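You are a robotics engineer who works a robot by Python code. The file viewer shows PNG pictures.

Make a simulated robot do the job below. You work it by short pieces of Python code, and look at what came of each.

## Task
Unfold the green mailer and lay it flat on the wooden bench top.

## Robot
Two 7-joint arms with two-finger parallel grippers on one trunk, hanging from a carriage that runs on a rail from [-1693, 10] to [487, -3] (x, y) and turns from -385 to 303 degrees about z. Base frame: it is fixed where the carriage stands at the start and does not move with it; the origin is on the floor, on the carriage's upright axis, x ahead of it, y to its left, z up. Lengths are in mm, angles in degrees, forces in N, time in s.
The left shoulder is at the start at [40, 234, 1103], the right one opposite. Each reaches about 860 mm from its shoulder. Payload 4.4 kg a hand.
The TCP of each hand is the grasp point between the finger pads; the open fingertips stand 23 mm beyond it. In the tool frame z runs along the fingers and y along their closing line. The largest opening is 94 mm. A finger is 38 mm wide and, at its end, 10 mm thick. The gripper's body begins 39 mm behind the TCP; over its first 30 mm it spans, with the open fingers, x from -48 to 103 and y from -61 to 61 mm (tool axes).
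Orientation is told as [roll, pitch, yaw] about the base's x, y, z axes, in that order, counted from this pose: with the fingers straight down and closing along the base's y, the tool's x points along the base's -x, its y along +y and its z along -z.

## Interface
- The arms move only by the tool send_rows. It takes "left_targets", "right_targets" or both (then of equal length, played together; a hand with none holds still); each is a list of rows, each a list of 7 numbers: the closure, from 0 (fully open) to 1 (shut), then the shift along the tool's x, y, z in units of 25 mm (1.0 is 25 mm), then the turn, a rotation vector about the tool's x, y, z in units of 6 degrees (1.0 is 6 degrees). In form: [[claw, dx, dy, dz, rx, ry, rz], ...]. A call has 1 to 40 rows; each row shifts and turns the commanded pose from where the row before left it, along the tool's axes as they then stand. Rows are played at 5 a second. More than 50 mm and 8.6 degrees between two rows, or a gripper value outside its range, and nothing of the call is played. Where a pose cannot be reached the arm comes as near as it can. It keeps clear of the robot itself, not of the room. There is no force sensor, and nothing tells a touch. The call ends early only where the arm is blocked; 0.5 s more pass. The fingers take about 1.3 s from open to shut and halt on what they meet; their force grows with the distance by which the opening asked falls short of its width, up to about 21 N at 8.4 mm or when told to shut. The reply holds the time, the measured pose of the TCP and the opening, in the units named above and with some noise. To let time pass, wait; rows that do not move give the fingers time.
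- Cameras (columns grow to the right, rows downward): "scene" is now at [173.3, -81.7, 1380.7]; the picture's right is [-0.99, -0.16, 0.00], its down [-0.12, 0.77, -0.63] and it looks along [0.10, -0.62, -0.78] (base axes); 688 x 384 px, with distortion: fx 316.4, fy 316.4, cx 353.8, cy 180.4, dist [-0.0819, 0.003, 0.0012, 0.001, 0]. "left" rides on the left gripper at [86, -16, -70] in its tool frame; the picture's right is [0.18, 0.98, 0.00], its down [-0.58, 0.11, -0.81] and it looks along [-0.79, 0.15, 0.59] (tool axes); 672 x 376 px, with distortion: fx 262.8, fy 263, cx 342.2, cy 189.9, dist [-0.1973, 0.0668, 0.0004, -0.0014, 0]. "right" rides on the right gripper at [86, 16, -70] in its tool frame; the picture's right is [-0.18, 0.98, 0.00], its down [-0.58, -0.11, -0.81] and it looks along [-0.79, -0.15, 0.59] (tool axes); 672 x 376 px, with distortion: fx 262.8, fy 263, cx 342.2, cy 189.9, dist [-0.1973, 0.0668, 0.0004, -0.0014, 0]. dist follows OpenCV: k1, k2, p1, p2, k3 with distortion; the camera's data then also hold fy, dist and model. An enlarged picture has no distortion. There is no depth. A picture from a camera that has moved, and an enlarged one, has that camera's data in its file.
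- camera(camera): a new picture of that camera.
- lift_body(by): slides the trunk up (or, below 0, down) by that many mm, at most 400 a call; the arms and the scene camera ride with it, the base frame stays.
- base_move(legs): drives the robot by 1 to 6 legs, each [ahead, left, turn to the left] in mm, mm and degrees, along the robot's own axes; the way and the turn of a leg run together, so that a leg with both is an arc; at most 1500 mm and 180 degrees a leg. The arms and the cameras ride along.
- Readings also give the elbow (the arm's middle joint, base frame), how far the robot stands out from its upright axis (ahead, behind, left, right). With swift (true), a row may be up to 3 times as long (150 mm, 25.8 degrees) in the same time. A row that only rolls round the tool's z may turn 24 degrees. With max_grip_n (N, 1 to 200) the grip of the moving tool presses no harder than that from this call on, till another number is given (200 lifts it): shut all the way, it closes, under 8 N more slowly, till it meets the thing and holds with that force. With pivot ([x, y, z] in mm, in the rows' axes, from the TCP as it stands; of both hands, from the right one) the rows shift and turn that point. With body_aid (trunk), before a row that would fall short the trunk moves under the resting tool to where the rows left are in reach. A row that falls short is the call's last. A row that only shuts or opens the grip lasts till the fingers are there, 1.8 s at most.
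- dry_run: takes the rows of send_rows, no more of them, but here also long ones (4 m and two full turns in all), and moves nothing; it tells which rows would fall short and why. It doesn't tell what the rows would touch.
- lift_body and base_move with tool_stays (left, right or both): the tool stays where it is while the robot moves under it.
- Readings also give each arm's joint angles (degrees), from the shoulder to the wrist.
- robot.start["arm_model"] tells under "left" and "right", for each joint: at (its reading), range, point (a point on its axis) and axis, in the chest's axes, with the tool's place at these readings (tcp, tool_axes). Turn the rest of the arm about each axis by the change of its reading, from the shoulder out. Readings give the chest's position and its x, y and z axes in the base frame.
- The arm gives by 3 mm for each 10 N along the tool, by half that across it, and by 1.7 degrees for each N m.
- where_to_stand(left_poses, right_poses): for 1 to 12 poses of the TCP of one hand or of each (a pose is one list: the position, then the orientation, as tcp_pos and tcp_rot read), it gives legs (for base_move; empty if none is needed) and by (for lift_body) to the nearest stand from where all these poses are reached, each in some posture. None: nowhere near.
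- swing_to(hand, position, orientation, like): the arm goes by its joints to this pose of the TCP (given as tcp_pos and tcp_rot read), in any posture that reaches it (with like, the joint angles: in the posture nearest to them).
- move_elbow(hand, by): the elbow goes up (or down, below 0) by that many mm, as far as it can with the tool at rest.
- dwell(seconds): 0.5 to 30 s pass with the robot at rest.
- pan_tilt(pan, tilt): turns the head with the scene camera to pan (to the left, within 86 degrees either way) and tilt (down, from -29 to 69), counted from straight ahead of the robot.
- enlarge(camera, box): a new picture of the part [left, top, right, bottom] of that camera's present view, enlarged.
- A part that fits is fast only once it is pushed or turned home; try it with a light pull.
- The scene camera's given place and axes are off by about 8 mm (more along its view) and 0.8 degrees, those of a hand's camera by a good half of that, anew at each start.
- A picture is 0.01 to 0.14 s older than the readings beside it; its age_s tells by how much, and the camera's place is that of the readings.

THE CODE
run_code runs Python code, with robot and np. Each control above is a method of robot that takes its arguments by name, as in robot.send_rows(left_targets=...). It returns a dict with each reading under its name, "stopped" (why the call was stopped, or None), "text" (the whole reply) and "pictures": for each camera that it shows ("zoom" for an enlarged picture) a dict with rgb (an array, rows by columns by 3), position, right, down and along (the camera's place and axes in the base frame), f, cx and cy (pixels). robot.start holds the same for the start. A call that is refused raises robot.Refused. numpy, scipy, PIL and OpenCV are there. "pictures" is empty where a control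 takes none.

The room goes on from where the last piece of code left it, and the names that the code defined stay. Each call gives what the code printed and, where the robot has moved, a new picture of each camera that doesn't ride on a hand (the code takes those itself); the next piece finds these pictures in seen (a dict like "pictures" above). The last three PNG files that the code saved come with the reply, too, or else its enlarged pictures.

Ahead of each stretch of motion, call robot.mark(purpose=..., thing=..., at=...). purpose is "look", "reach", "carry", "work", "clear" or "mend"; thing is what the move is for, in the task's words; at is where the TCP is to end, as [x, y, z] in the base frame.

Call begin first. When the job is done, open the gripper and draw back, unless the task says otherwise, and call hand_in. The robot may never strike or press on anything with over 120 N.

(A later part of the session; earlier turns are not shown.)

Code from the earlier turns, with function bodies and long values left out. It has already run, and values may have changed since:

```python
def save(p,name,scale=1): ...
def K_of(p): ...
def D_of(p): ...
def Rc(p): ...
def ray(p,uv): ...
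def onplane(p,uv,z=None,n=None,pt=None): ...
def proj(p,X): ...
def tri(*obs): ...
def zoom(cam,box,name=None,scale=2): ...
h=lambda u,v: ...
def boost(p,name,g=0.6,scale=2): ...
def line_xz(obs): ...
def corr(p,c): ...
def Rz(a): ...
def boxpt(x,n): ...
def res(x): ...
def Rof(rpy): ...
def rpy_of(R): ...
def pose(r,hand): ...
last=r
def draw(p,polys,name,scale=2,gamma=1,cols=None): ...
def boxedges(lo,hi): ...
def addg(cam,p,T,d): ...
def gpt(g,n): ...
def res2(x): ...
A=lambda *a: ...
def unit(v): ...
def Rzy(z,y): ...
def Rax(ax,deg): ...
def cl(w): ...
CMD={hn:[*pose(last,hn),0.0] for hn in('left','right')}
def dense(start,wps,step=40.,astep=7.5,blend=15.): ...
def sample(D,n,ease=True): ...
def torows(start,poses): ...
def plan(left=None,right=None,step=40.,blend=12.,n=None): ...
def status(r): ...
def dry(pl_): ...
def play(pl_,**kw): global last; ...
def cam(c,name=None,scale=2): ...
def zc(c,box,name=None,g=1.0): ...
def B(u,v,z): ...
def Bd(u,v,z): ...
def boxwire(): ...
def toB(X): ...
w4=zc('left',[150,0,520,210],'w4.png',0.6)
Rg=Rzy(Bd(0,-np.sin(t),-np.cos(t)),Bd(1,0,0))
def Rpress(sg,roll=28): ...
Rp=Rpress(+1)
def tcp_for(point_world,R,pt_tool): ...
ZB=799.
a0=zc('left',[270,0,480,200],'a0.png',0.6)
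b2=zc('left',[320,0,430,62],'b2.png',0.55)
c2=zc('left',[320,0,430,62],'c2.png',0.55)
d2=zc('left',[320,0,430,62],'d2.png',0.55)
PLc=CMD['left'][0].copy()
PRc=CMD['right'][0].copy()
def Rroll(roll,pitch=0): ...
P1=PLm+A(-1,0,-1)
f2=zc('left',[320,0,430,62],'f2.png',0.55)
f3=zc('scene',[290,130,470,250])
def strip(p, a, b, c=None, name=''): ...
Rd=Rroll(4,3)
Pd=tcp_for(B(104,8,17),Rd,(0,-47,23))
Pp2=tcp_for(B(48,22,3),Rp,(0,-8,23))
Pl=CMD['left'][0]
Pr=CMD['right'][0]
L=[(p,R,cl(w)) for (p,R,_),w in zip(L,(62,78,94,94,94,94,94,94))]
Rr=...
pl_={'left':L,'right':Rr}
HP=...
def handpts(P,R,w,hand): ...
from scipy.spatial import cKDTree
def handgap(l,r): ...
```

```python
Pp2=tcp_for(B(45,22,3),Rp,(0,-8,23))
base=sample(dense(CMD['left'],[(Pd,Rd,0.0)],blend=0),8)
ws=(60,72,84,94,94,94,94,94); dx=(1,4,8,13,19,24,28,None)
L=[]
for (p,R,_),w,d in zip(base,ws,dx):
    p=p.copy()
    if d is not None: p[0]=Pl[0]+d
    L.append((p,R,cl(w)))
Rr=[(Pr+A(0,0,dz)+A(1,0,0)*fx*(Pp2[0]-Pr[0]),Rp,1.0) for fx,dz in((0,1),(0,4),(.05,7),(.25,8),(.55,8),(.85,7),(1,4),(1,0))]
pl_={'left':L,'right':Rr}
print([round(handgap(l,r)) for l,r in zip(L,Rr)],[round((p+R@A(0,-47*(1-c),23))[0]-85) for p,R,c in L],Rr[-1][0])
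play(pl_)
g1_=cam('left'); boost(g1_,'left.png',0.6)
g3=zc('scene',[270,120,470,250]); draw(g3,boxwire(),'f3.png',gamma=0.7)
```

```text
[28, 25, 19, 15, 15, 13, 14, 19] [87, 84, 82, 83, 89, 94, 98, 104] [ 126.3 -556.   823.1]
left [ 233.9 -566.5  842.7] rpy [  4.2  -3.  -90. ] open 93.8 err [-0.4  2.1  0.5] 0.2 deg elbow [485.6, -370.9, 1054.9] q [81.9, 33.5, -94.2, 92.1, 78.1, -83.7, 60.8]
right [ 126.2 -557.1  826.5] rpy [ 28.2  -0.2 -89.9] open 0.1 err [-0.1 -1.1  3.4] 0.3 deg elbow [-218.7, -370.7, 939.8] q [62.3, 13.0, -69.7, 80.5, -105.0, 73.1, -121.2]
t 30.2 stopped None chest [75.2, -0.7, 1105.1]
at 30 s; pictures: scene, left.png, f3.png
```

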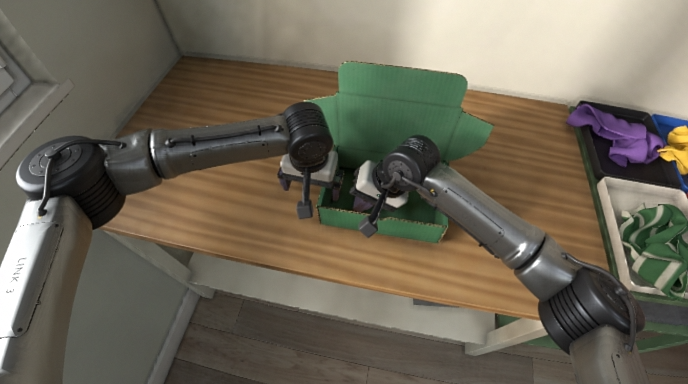

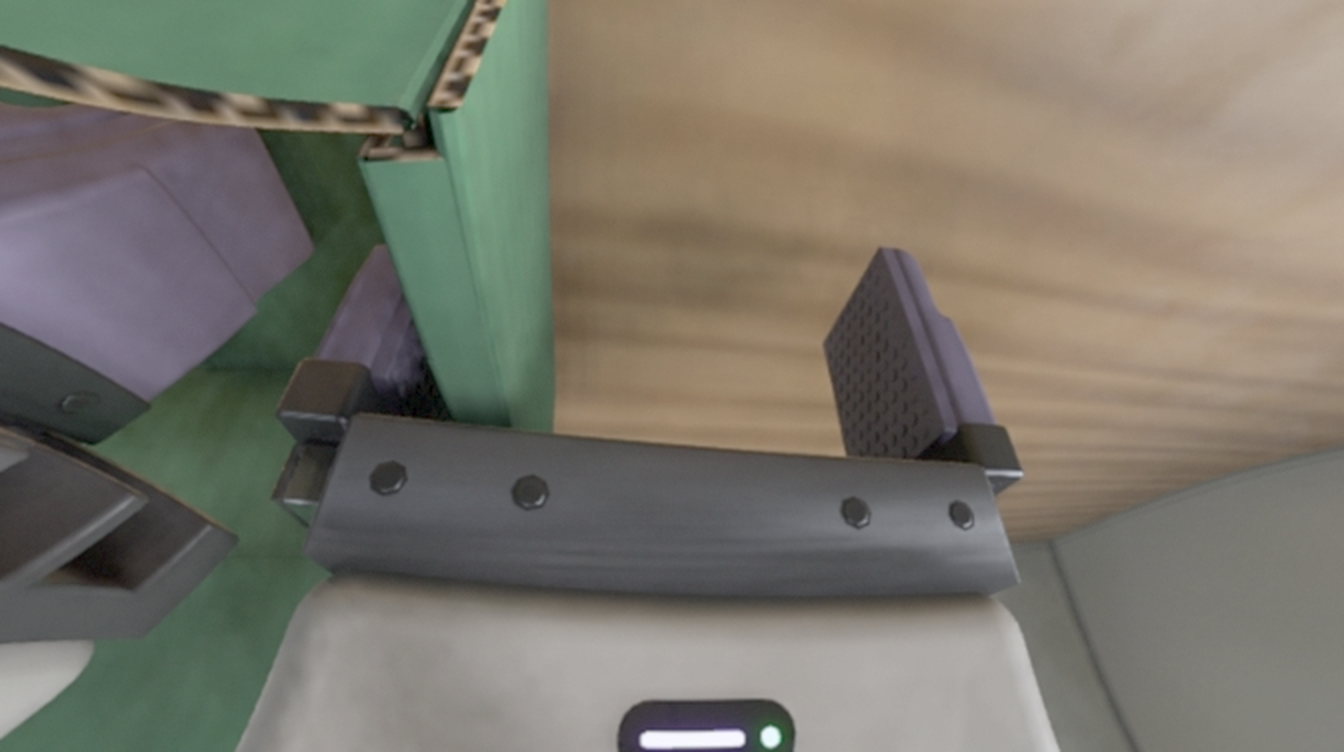

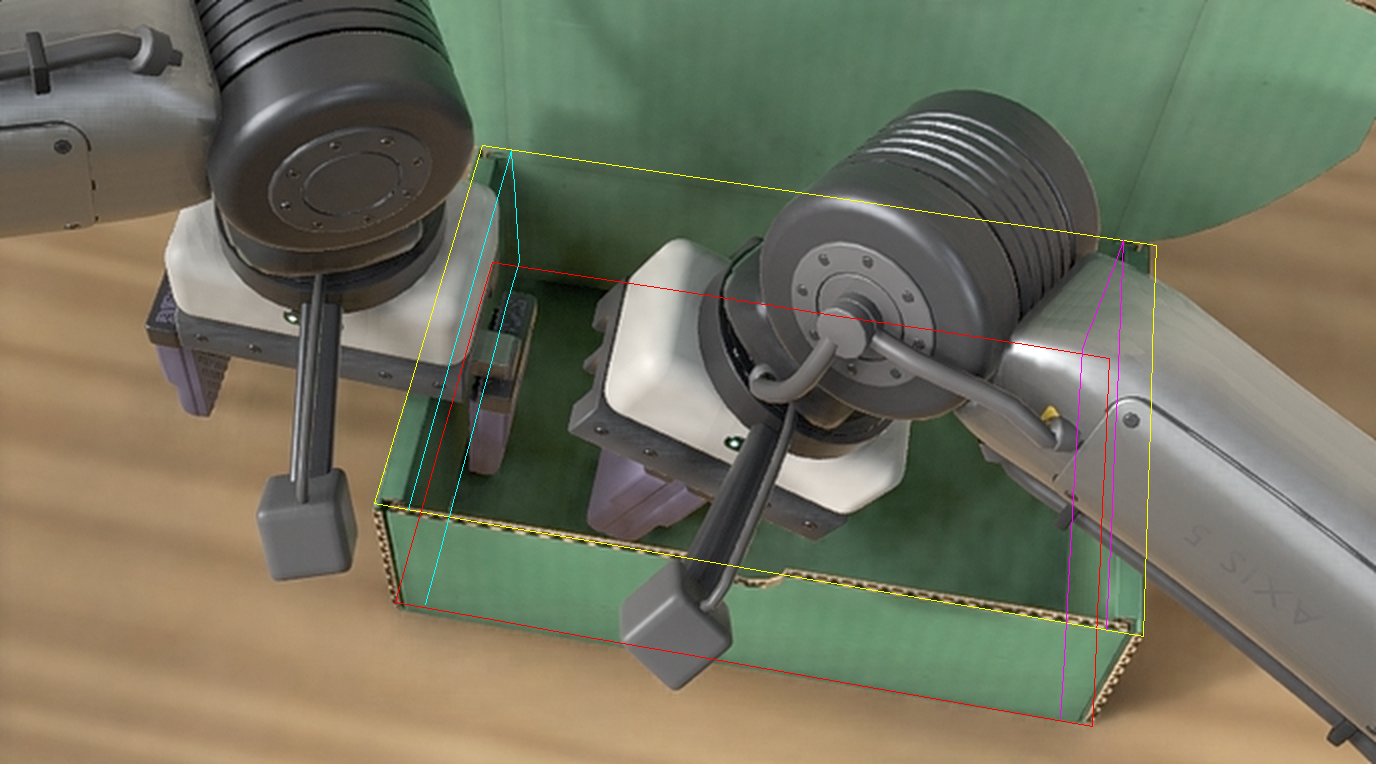

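```python
Pl=CMD['left'][0].copy(); Pr=CMD['right'][0].copy()
robot.mark(purpose='work',thing='green mailer, left inner wall',at=(Pl+A(13,0,24)).tolist())
L=[(Pl+A(dx,0,dz),Rd,0.0) for dx,dz in((4,0),(7,0),(10,1),(13,3),(13.5,7),(13.5,11),(13.5,15),(13.5,19),(13.5,24))]
Rr=[(Pr+A(dx,0,dz),Rp,1.0) for dx,dz in((0,-4),(0,-8),(-2,-11),(-4,-13),(-4,-15),(-4,-16),(-4,-16),(-4,-16),(-4,-16))]
play({'left':L,'right':Rr})
h1=zc('left',[150,0,300,110],'h1.png',0.6)
h2=zc('scene',[290,150,400,230],'h2.png',0.6)
h3=zc('right',[380,60,620,260],'h3.png',0.5)
```

```text
left [ 241.6 -565.4  859.6] rpy [  4.   -3.3 -90. ] open 94.0 err [-6.2  3.2 -6.6] 0.3 deg elbow [496.9, -367.4, 1061.4] q [83.0, 35.1, -93.2, 93.7, 79.0, -85.1, 60.4]
right [ 124.7 -557.8  824.4] rpy [ 29.6  -0.5 -89.9] open 0.1 err [ 2.4 -1.8 17.3] 1.7 deg elbow [-221.6, -369.4, 938.3] q [61.6, 13.3, -69.4, 80.8, -104.7, 71.7, -121.9]
t 32.4 stopped None chest [73.4, -1.9, 1105.8]
at 32 s; pictures: scene, h1.png, h2.png, h3.png
```

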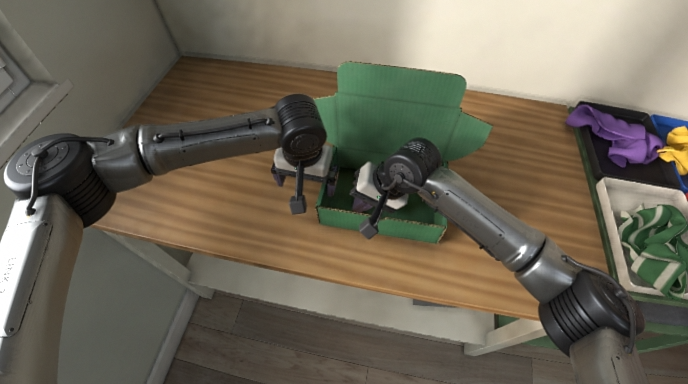

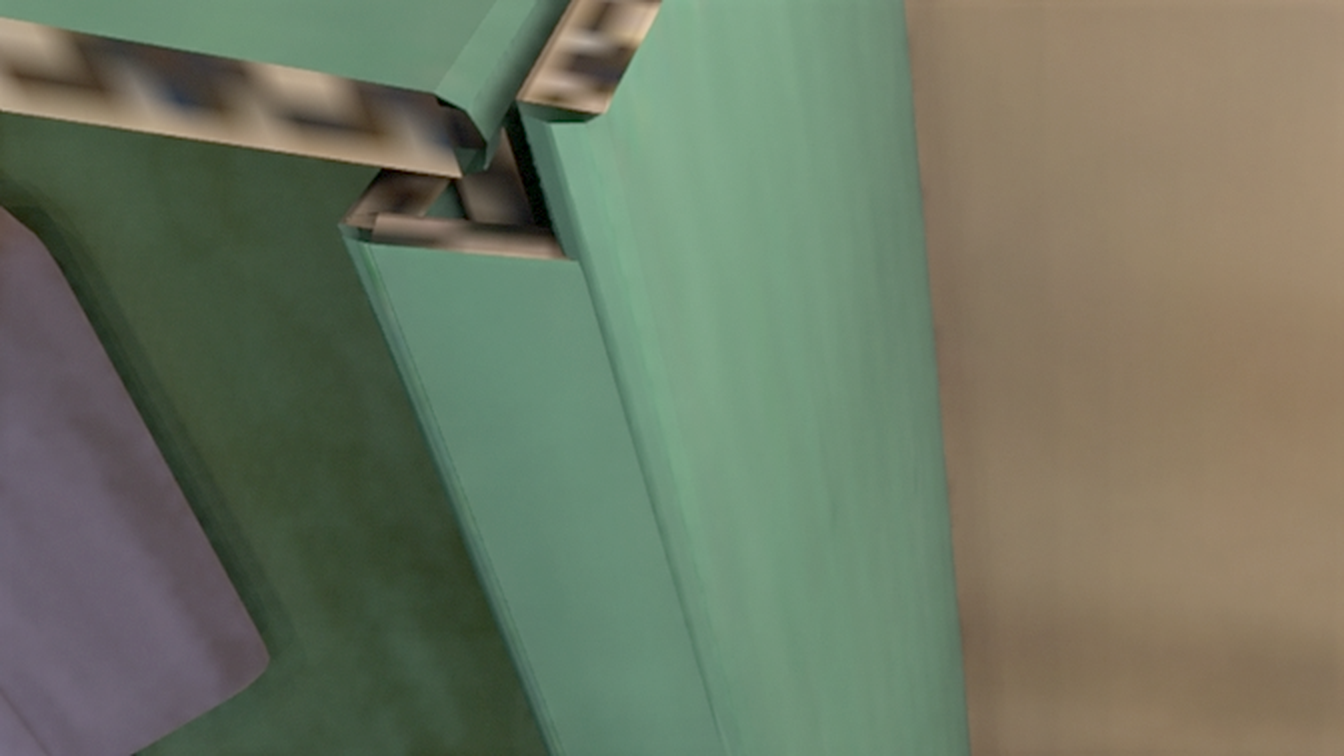

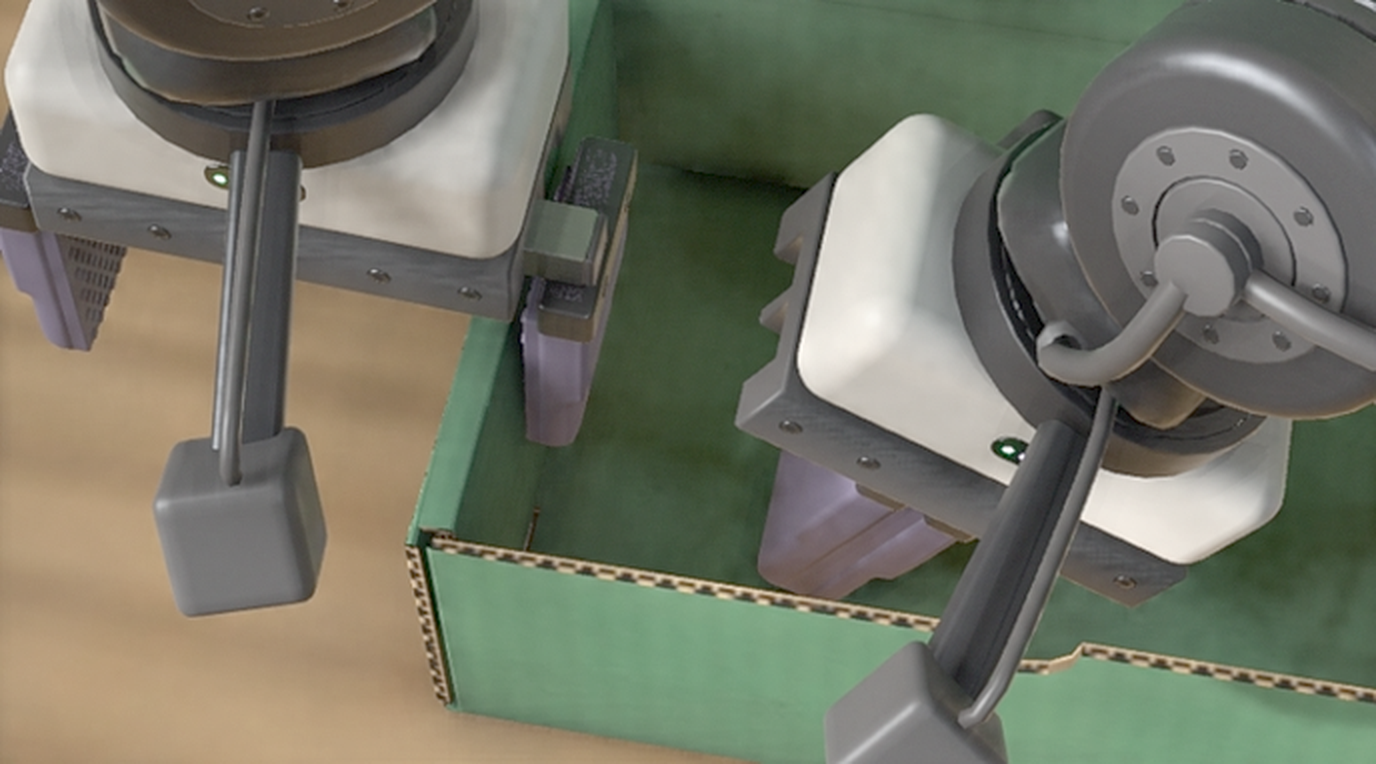

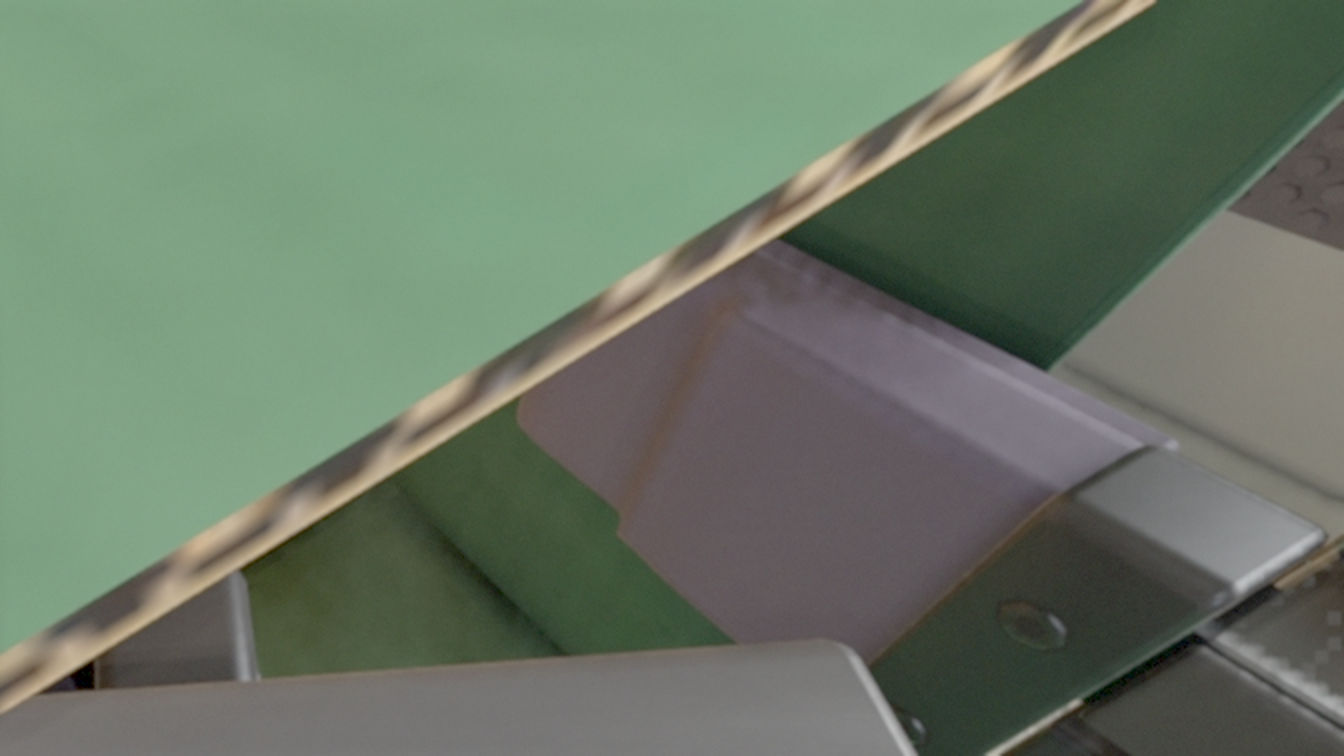

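```python
strip(h1,(372,241),(579,261),(376,213),'h')
h4=zc('scene',[315,190,355,212],'h4.png',0.5)
h5=zc('left',[175,5,235,45],'h5.png',0.55)
```

```text
h inner top [ 193.4 -509.   863.3] outer top [ 200.4 -509.   862.4] len 7.03 rise deg 7.3 edge tilt 12.2 thick 2.10
at 32 s; pictures: h4.png, h5.png
```

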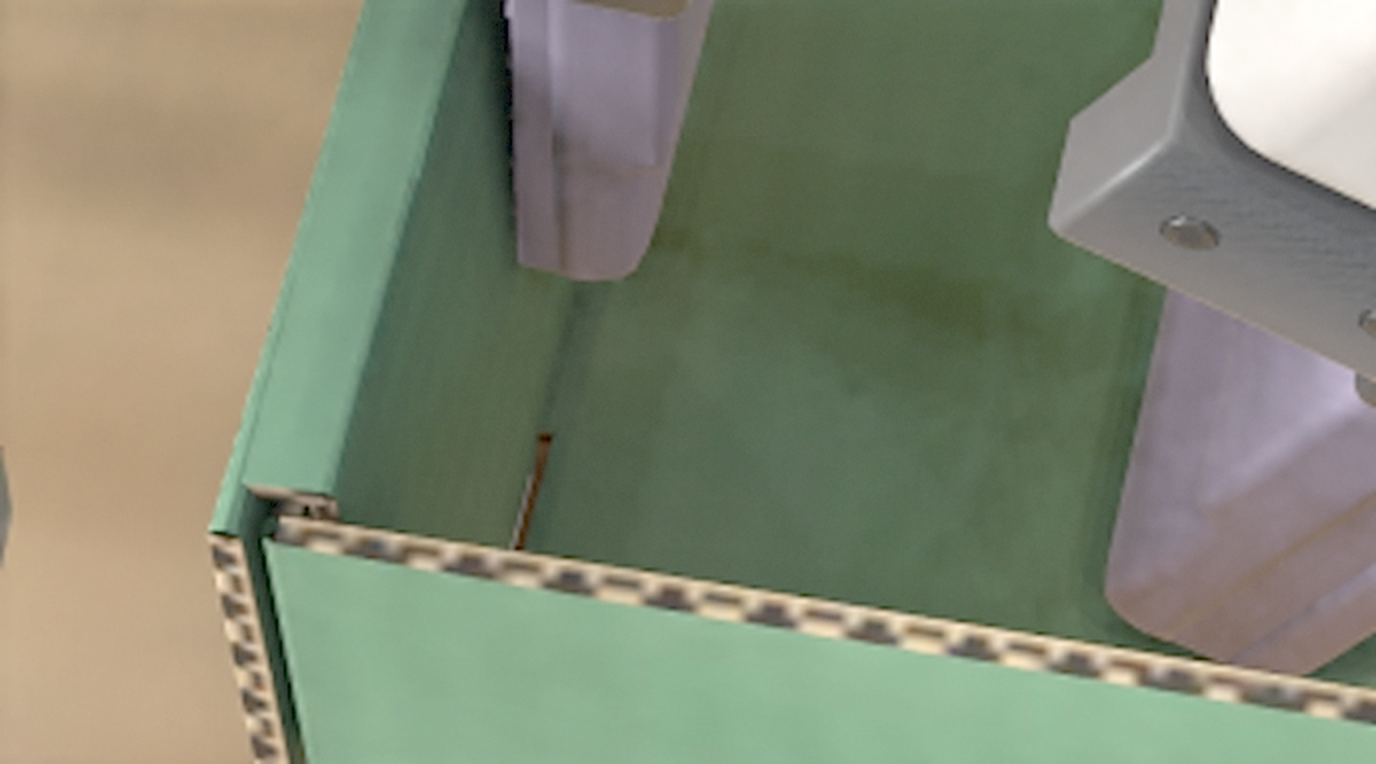

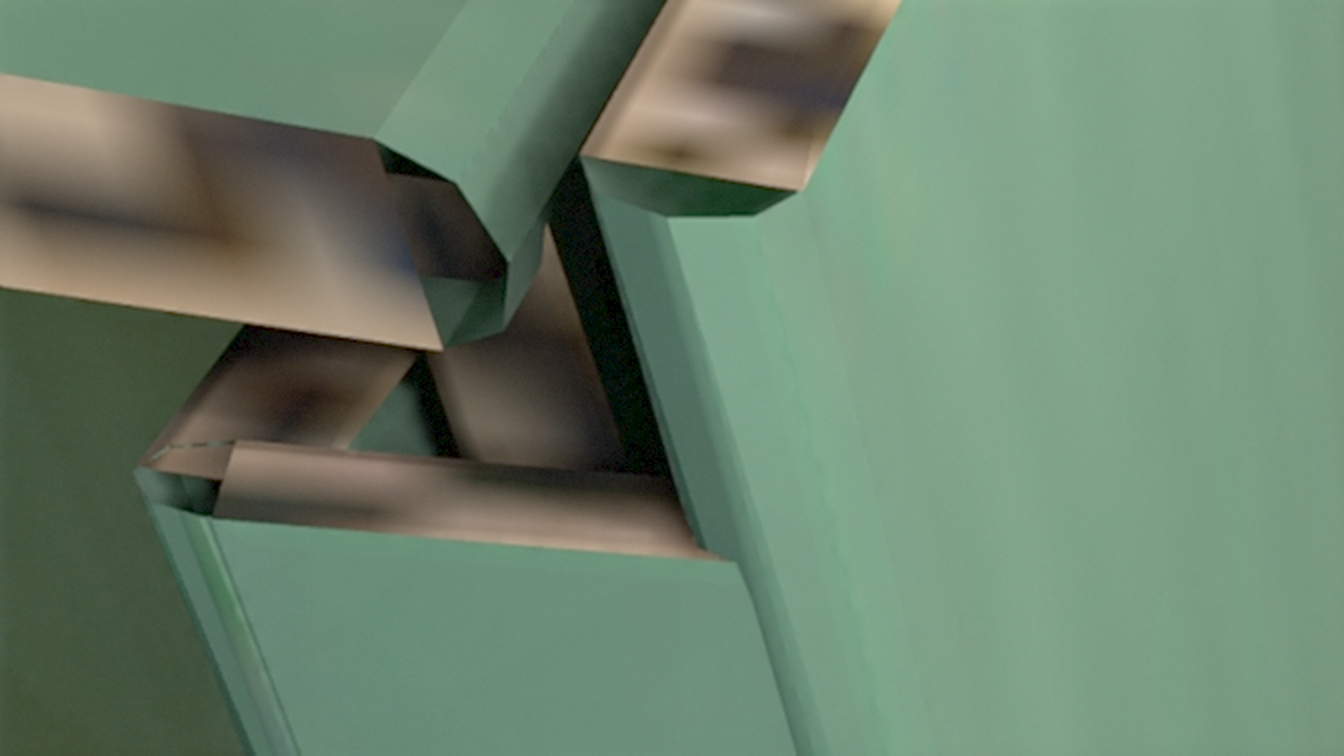

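```python
Pl,Rl=CMD['left'][0].copy(),CMD['left'][1].copy(); Pr=CMD['right'][0].copy()
pt=A(0,-47,-6); C0=Pl+Rl@pt; print('cmd contact',C0)
L=[]
for roll,dx,dz in((2,1,1),(0,2,3),(-2,2.8,6),(-3.5,3.2,9),(-4.5,3.2,12),(-5,3.2,15)):
    R=Rroll(roll,3); L.append((tcp_for(C0+A(dx,0,dz),R,pt),R,0.0))
Rr=[(Pr+A(dx,0,dz),Rp,1.0) for dx,dz in((-1,-1),(-2,-2),(-3,-3),(-3,-4),(-3,-4),(-3,-4))]
print([round(handgap(l,r)) for l,r in zip(L,Rr)])
robot.mark(purpose='work',thing='green mailer, left inner wall',at=L[-1][0].tolist())
play({'left':L,'right':Rr})
i1=zc('left',[150,0,300,110],'i1.png',0.6)
i2=zc('scene',[290,150,400,230],'i2.png',0.6)
i3=zc('scene',[315,190,355,212],'i3.png',0.5)
```

```text
cmd contact [ 200.5 -568.5  868.9]
[44, 46, 48, 49, 50, 50]
left [ 242.6 -566.4  867.4] rpy [ -3.6  -3.5 -89.8] open 94.0 err [-7.4  2.6 -6.4] 1.5 deg elbow [512.1, -360.0, 1059.5] q [81.5, 38.0, -89.8, 94.7, 81.8, -80.7, 57.9]
right [ 124.5 -557.8  824.2] rpy [ 30.3  -0.4 -89.7] open 0.1 err [ 5.2 -1.8 21.1] 2.4 deg elbow [-220.2, -367.8, 934.9] q [61.4, 13.5, -69.2, 80.8, -104.3, 71.4, -122.4]
t 33.9 stopped None chest [73.8, -1.8, 1105.8]
at 34 s; pictures: scene, i1.png, i2.png, i3.png
```

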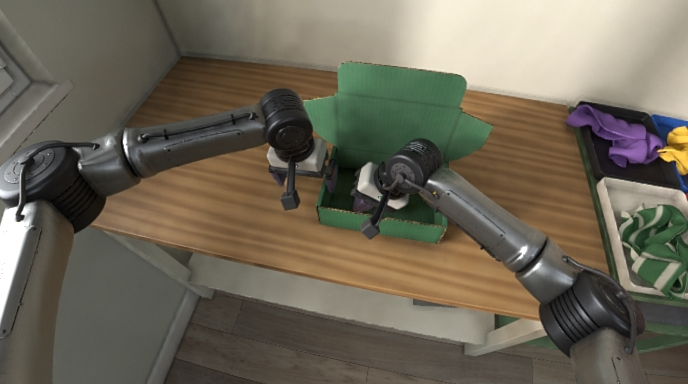

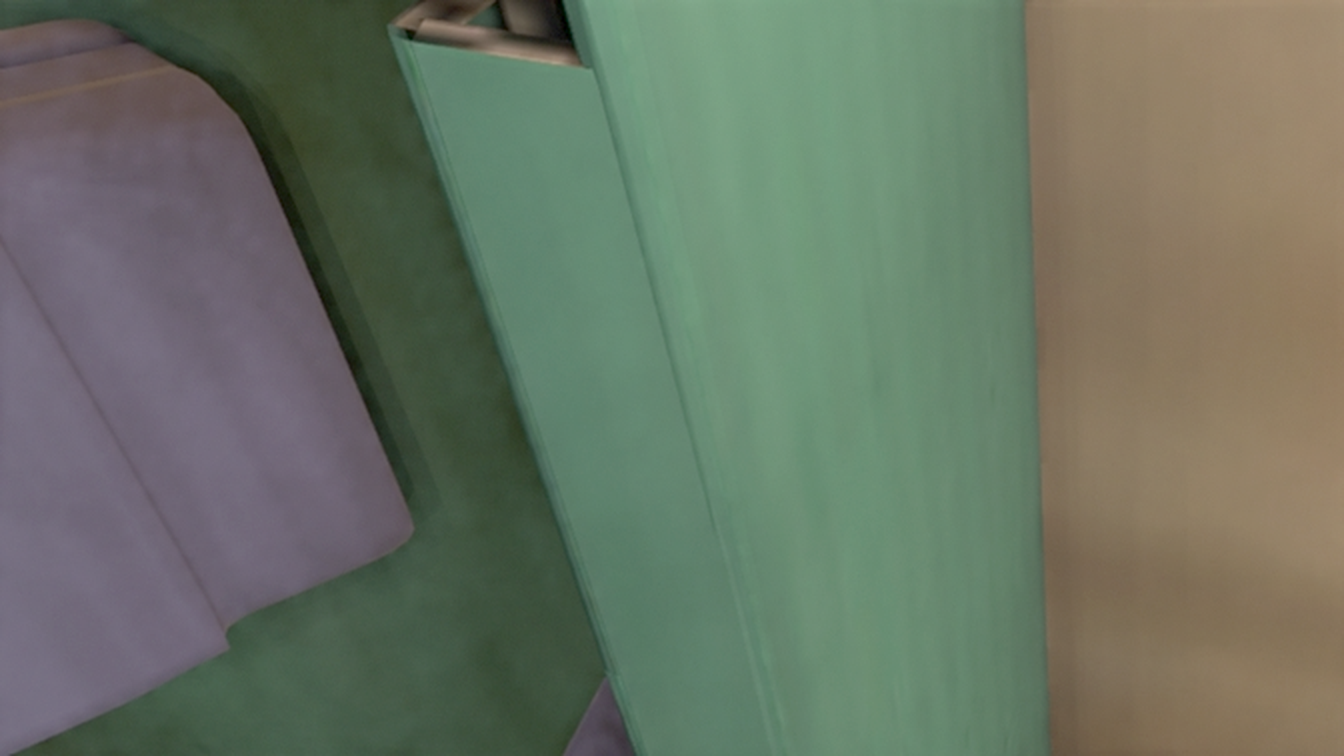

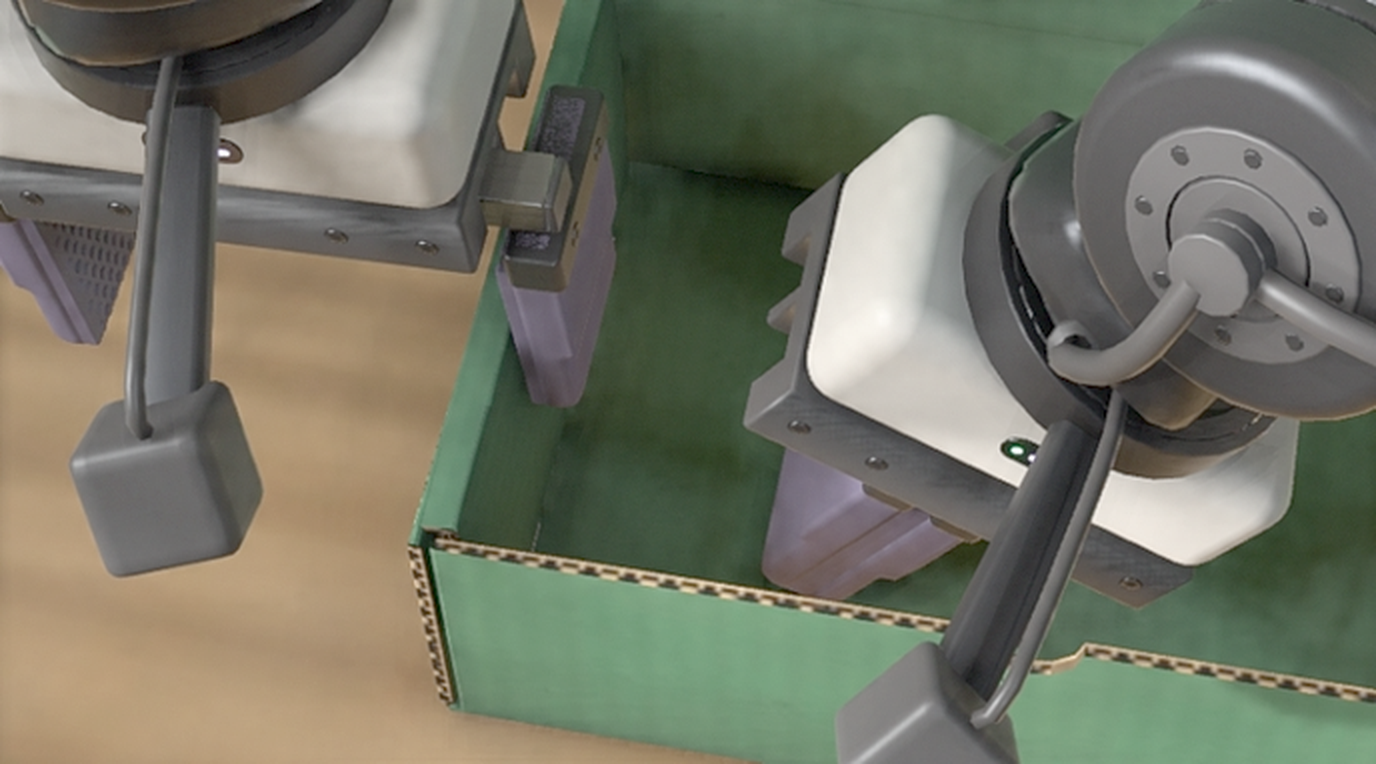

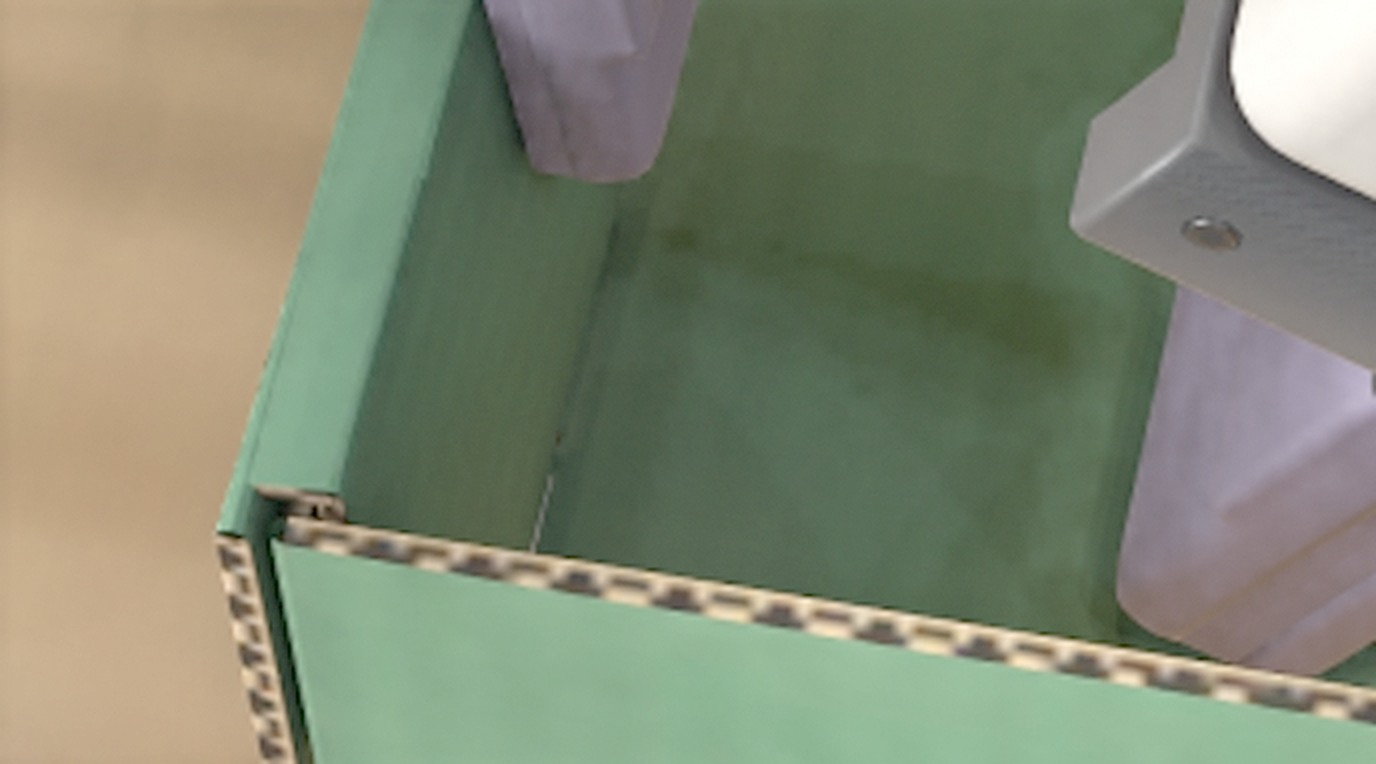

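```python
strip(i1,(412,41),(594,68),(424,19),'i')
def strip2(p,a,b,zs=869.):
    Q=onplane(p,h(*b),zs); 
    Q0=onplane(p,h(*a),n=[0,1,0],pt=Q); d=Q0-Q
    print('outer top',Q,'len %.2f rise %.1f'%(np.linalg.norm(d),np.degrees(np.arctan2(d[2],-d[0]))))
strip2(f2,(572,69),(849,103));strip2(h5,(214,518),(738,562));strip2(i1,(412,41),(594,68))
i4=zc('scene',[318,200,332,210],'i4.png',0.6)
```

```text
i inner top [ 189.4 -509.   861.9] outer top [ 196.5 -509.   860.4] len 7.23 rise deg 11.5 edge tilt 11.0 thick 2.29
outer top [ 202.4 -508.1  869. ] len 6.62 rise 9.2
outer top [ 202.7 -505.6  869. ] len 6.31 rise 8.8
outer top [ 200.6 -505.3  869. ] len 6.40 rise 11.5
at 34 s; pictures: i4.png
```

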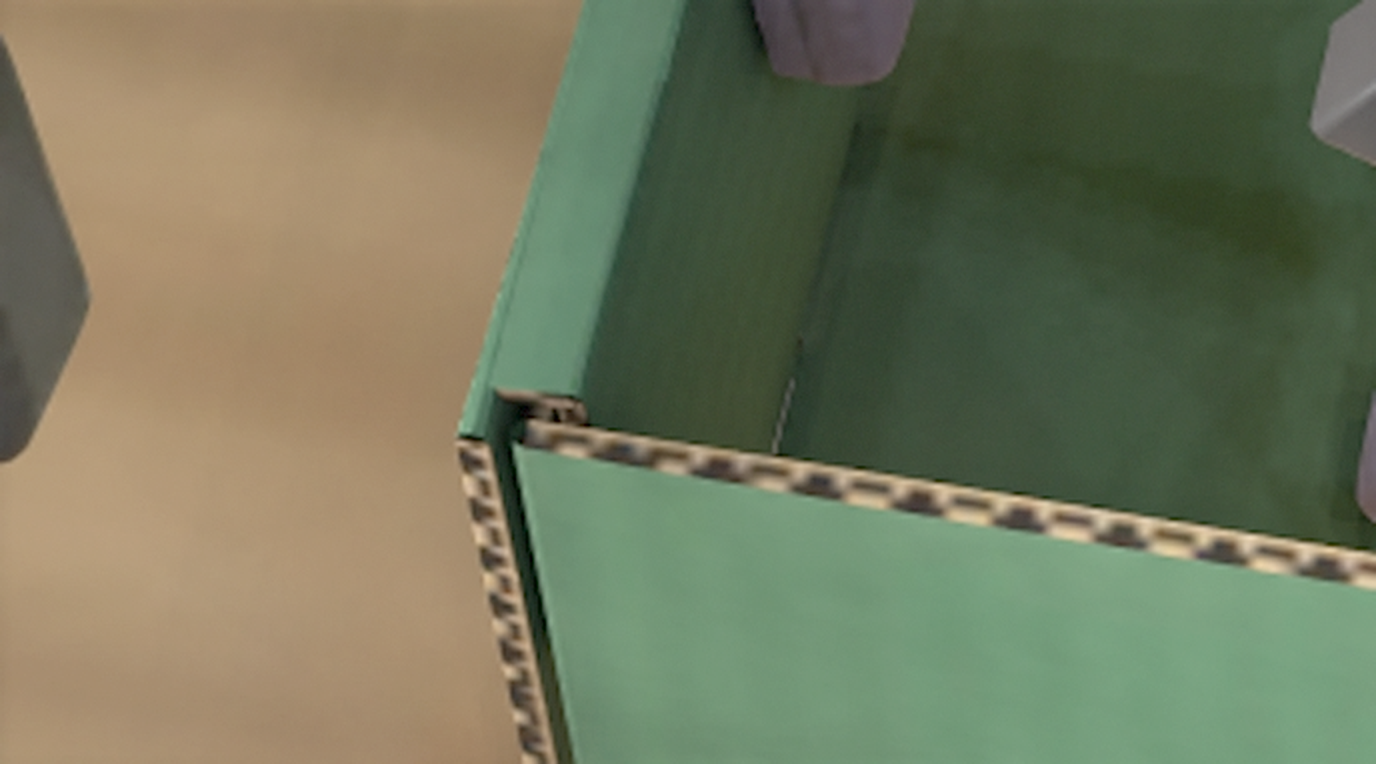

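```python
BC=A(85,-576,ZB)
Pl,Rl=CMD['left'][0].copy(),CMD['left'][1].copy(); Pr=CMD['right'][0].copy()
PLm,RLm=pose(last,'left')
Ra=Rroll(-55); Rv=Rroll(40)
Pa=tcp_for(B(119.5,5,68.5),Ra,(0,0,23)); Pa0=Pa-Ra[:,2]*12
Pv=tcp_for(B(109,5,54),Rv,(0,9.3,22.3)); Pv0=Pv+A(-10,0,0)
# unload, then lift out
Lw=[(PLm+A(-3,-1,0),Rroll(-4,3),0.0,5),(PLm+A(-3,-1,32),Rroll(-6,3),0.0,20),(Pa0+A(28,0,34),Rroll(-30),cl(45)),(Pa0+A(12,0,9),Rroll(-50),1.0),(Pa0,Ra,1.0,12)]
Rw=[(Pr+A(7,0,19),Rp,1.0,9),(Pr+A(7,0,30),Rp,1.0,5),(Pv0+A(-22,4,0),Rroll(36),1.0,8),(Pv0,Rv,1.0,8)]
pl_=plan(left=Lw,right=Rw,blend=3,n=17)
print(Pa,Pv)
print([round(handgap(l,r)) for l,r in zip(pl_['left'],pl_['right'])])
for l,r in zip(pl_['left'],pl_['right']):
    w=94*(1-l[2]); print(toB(l[0]+l[1]@A(0,-w/2,23)),toB(l[0]+l[1]@A(0,w/2+10,23)),round(w),rpy_of(l[1])[0].round(),'|',toB(r[0]+r[1]@A(0,9,22)))
dry(pl_)
print(handgap((Pa+Ra[:,2]*2,Ra,1.0),(Pv+A(0,0,12),Rv,1.0)))
```

```text
[ 223.3 -571.   880.7] [ 172.5 -571.   864.1]
[47, 40, 35, 32, 30, 33, 38, 46, 55, 63, 69, 68, 68, 67, 56, 43, 36]
[114.7   6.2  55. ] [218.3   5.8  46.2] 94 -5.0 | [53.7 20.  -8. ]
[111.8   6.7  52.9] [215.5   6.2  44.6] 94 -5.0 | [56.  20.  -1.8]
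[109.    7.1  51.1] [212.8   6.7  43.3] 94 -4.0 | [58.2 20.   4.4]
[106.8   7.5  51. ] [210.6   7.1  43.4] 94 -4.0 | [59.3 20.   9.5]
[105.8   7.6  64.5] [209.4   7.1  55.6] 94 -5.0 | [59.5 20.  13.1]
[105.6   7.6  79.4] [209.    7.1  68.7] 94 -6.0 | [59.7 19.9 16.8]
[112.4   7.2  89.3] [206.1   6.7  72.4] 85 -10.0 | [60.9 19.1 21.2]
[121.2   6.7  97.1] [202.5   6.2  74.4] 74 -16.0 | [63.4 17.4 26.7]
[130.    6.1 104. ] [198.8   5.7  77.8] 64 -21.0 | [66.  15.6 32.2]
[138.9   5.4 110.1] [195.3   5.3  82.4] 53 -26.0 | [68.7 13.8 37.7]
[145.1   5.  112. ] [189.4   5.   85. ] 42 -31.0 | [71.3 12.  43.3]
[145.1   5.  105.2] [177.9   5.   81.1] 31 -36.0 | [74.  10.3 48.7]
[144.6   5.   97.6] [166.8   5.   78.1] 20 -41.0 | [77.9  8.7 52.3]
[143.6   5.   89.3] [156.3   5.   76.1] 8 -46.0 | [83.6  7.6 53.1]
[140.4   5.   81.6] [146.7   5.   73.9] 0 -51.0 | [89.6  6.6 53.5]
[133.1   5.   77.5] [139.    5.   69.4] 0 -54.0 | [95.6  5.5 53.8]
[129.3   5.   75.4] [135.1   5.   67.2] 0 -55.0 | [98.6  5.  54. ]
DRY 17 rows: every row is in reach
8.004591026807143
at 34 s; pictures: scene
```

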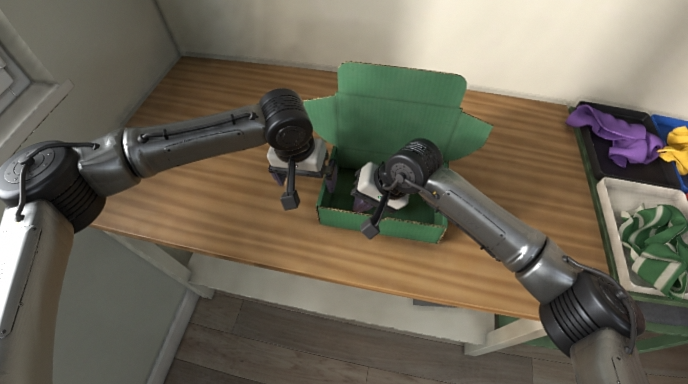

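```python
def test_press(la,ra):
    t={'left':list(pl_['left']),'right':list(pl_['right'])}
    for k in range(1,9):
        t['left'].append((t['left'][16][0]+(la-t['left'][16][0])*k/8,Ra,1.0)); t['right'].append((t['right'][16][0]+(ra-t['right'][16][0])*k/8,Rv,1.0))
    print([round(handgap(l,r)) for l,r in zip(t['left'][17:],t['right'][17:])]); dry(t)
test_press(Pa+Ra[:,2]*20,Pv+A(8,0,8))
test_press(Pa+Ra[:,2]*20+A(0,22,0),Pv+A(8,-22,8))
```

```text
[30, 24, 17, 11, 5, 2, 1, 2]
DRY 25 rows: every row is in reach
[30, 24, 17, 11, 6, 2, 1, 6]
DRY 25 rows: every row is in reach
at 34 s; pictures: scene
```

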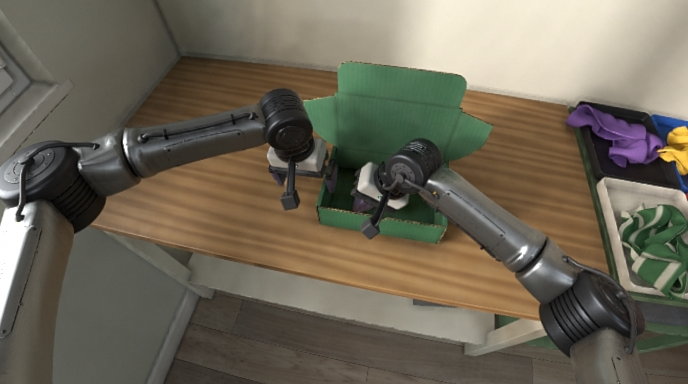

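```python
robot.mark(purpose='reach',thing='green mailer, left side wall',at=Pa.tolist())
play(pl_)
j1=cam('left'); draw(j1,boxwire(),'j1.png',gamma=0.6)
j2=cam('right'); draw(j2,boxwire(),'j2.png',gamma=0.6)
j3=zc('scene',[270,140,410,240]); draw(j3,boxwire(),'j3.png',gamma=0.7)
```

```text
left [ 233.  -568.8  888.7] rpy [-54.8   0.1 -90. ] open 0.1 err [-0.2  2.2  1.1] 0.2 deg elbow [554.6, -303.2, 985.6] q [63.4, 46.0, -69.0, 89.4, 118.6, -58.6, 27.1]
right [ 161.8 -572.6  864.1] rpy [ 40.   -0.1 -90. ] open 0.1 err [-0.7 -1.6 -0. ] 0.1 deg elbow [-198.8, -373.8, 939.7] q [62.3, 9.8, -64.7, 77.3, -99.9, 67.8, -124.8]
t 37.8 stopped None chest [74.7, 0.4, 1102.8]
at 38 s; pictures: scene, j1.png, j2.png, j3.png
```

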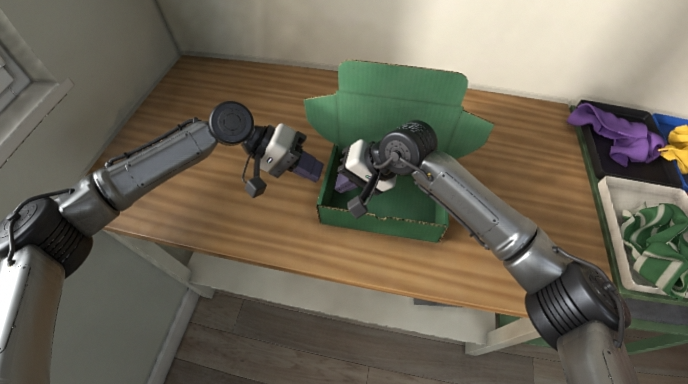

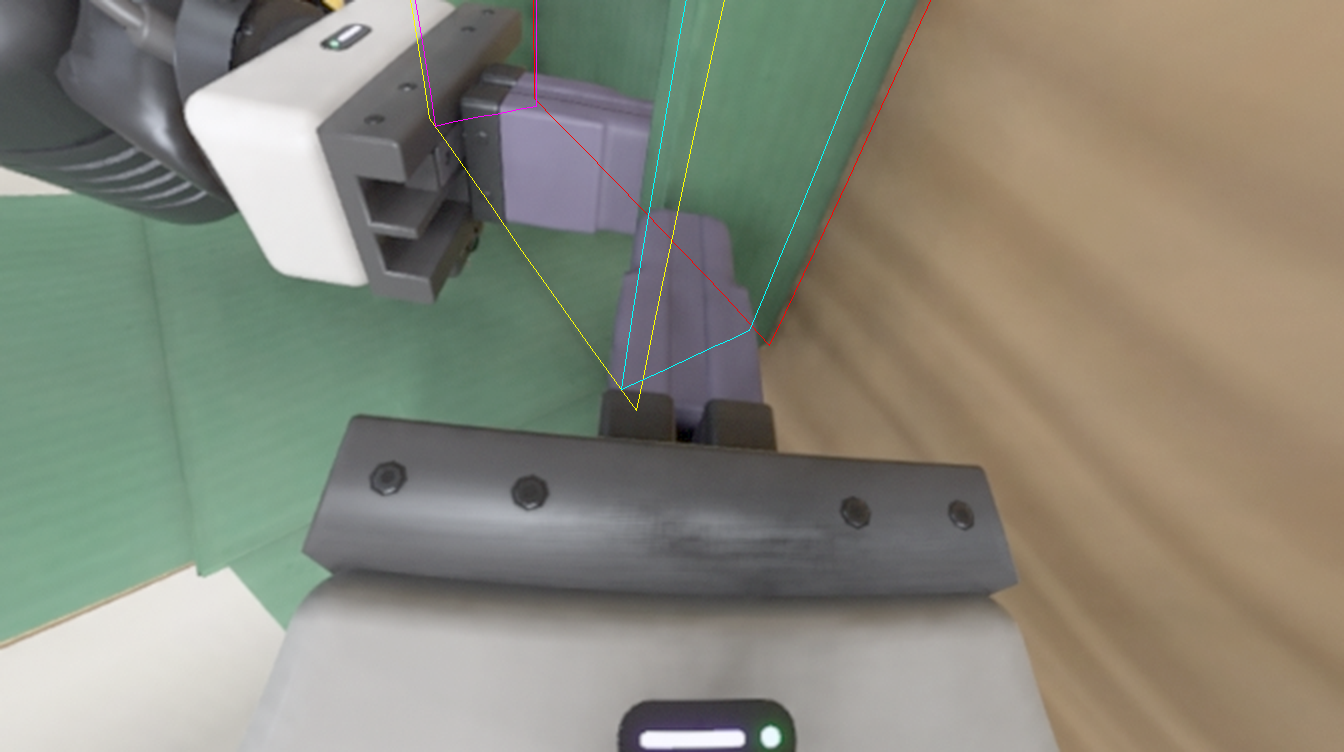

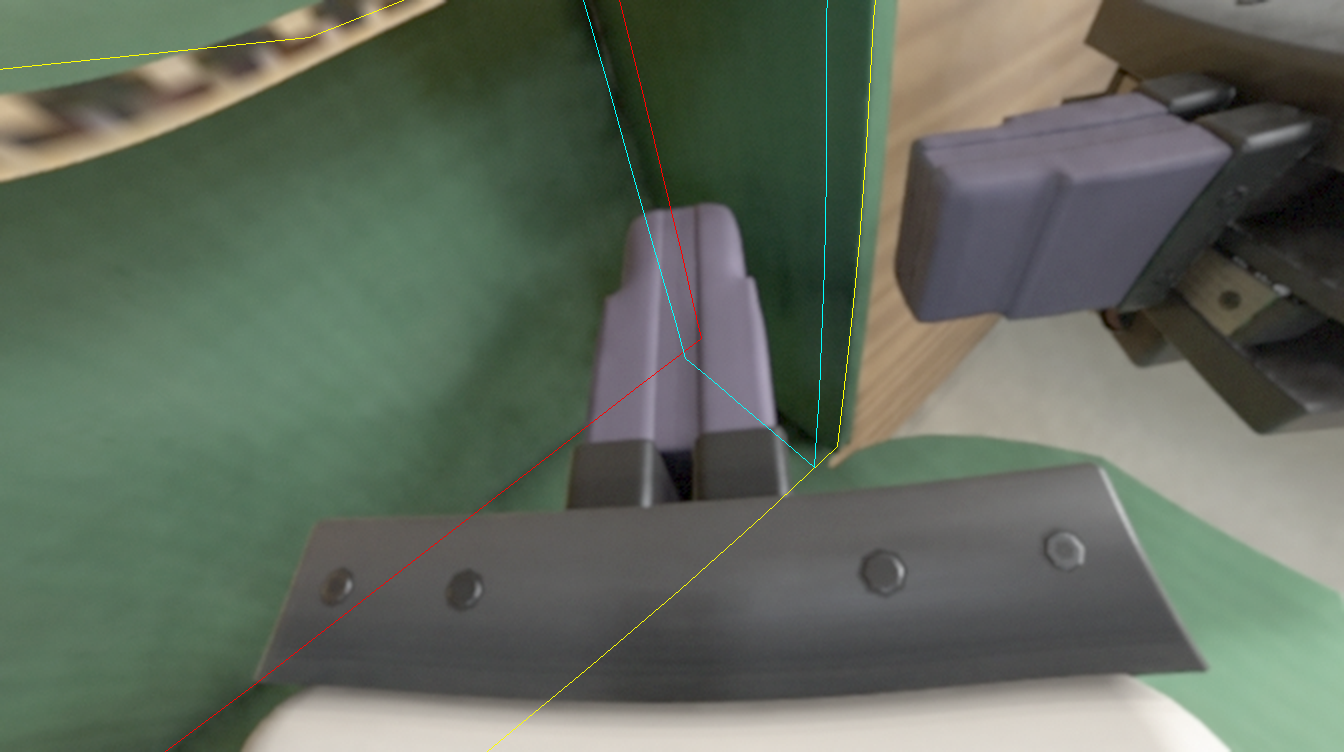

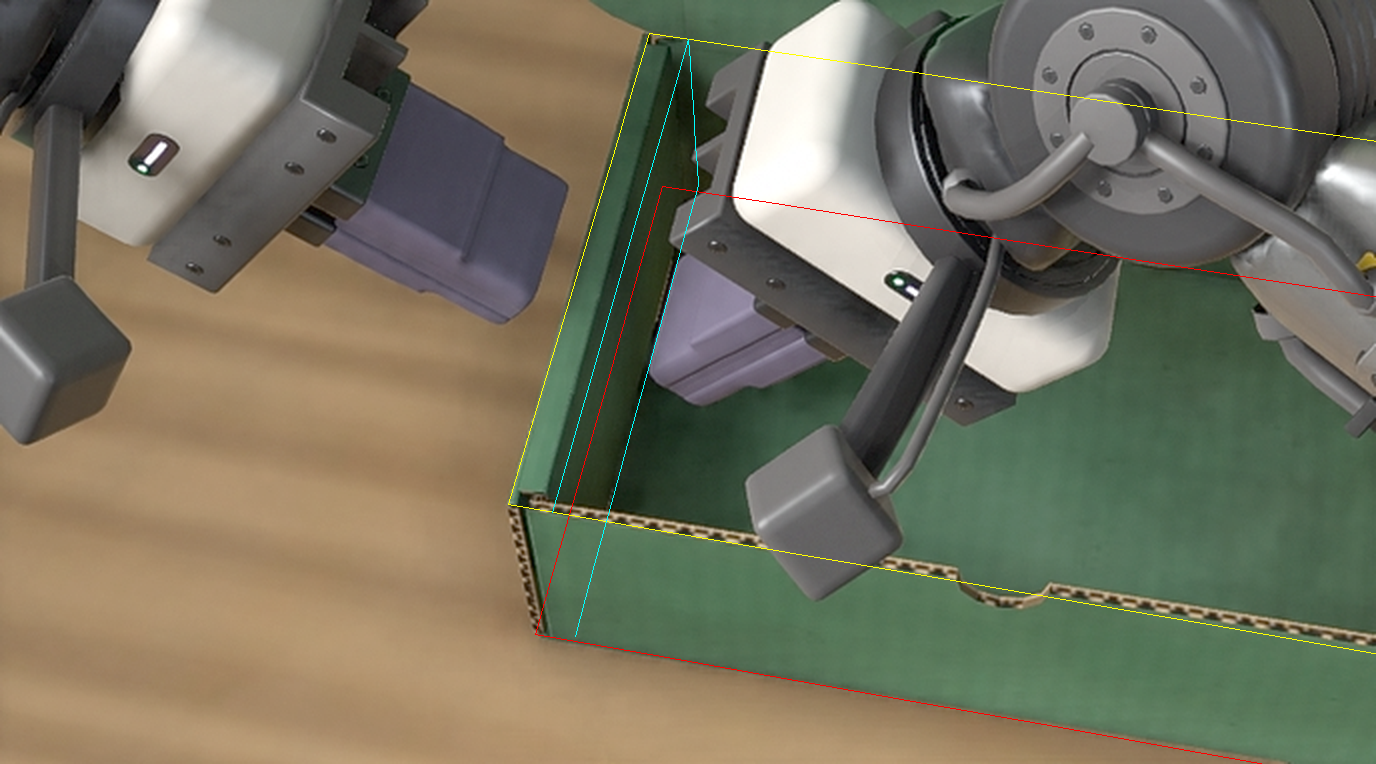

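```python
k1=zc('left',[290,0,410,110],'k1.png',0.7)
k2=zc('right',[380,0,500,130],'k2.png',0.6)
k3=zc('right',[260,0,400,110],'k3.png',0.45)
print('inner top',line_xz([(j1,h(667,5)),(j1,h(653,100)),(j2,h(872,20)),(j2,h(858,200))]))
print('outer top',line_xz([(j1,h(703,5)),(j1,h(680,150)),(j2,h(895,10)),(j2,h(875,220))]))
print('floor line',[onplane(j2,h(*q),801.3) for q in((597,10),(655,200))],[onplane(j1,h(*q),799) for q in((915,10),(800,250))])
```

```text
inner top (array([195.8, 874.8]), array([ 0.1, -0.1, -0.3,  0.3]))
outer top (array([204.5, 872.6]), array([ 0.6, -0.6, -0.1,  0.1]))
floor line [array([ 197. , -526.2,  801.3]), array([ 198.9, -580.9,  801.3])] [array([ 202. , -512.5,  799. ]), array([ 199. , -600.9,  799. ])]
at 38 s; pictures: k1.png, k2.png, k3.png
```

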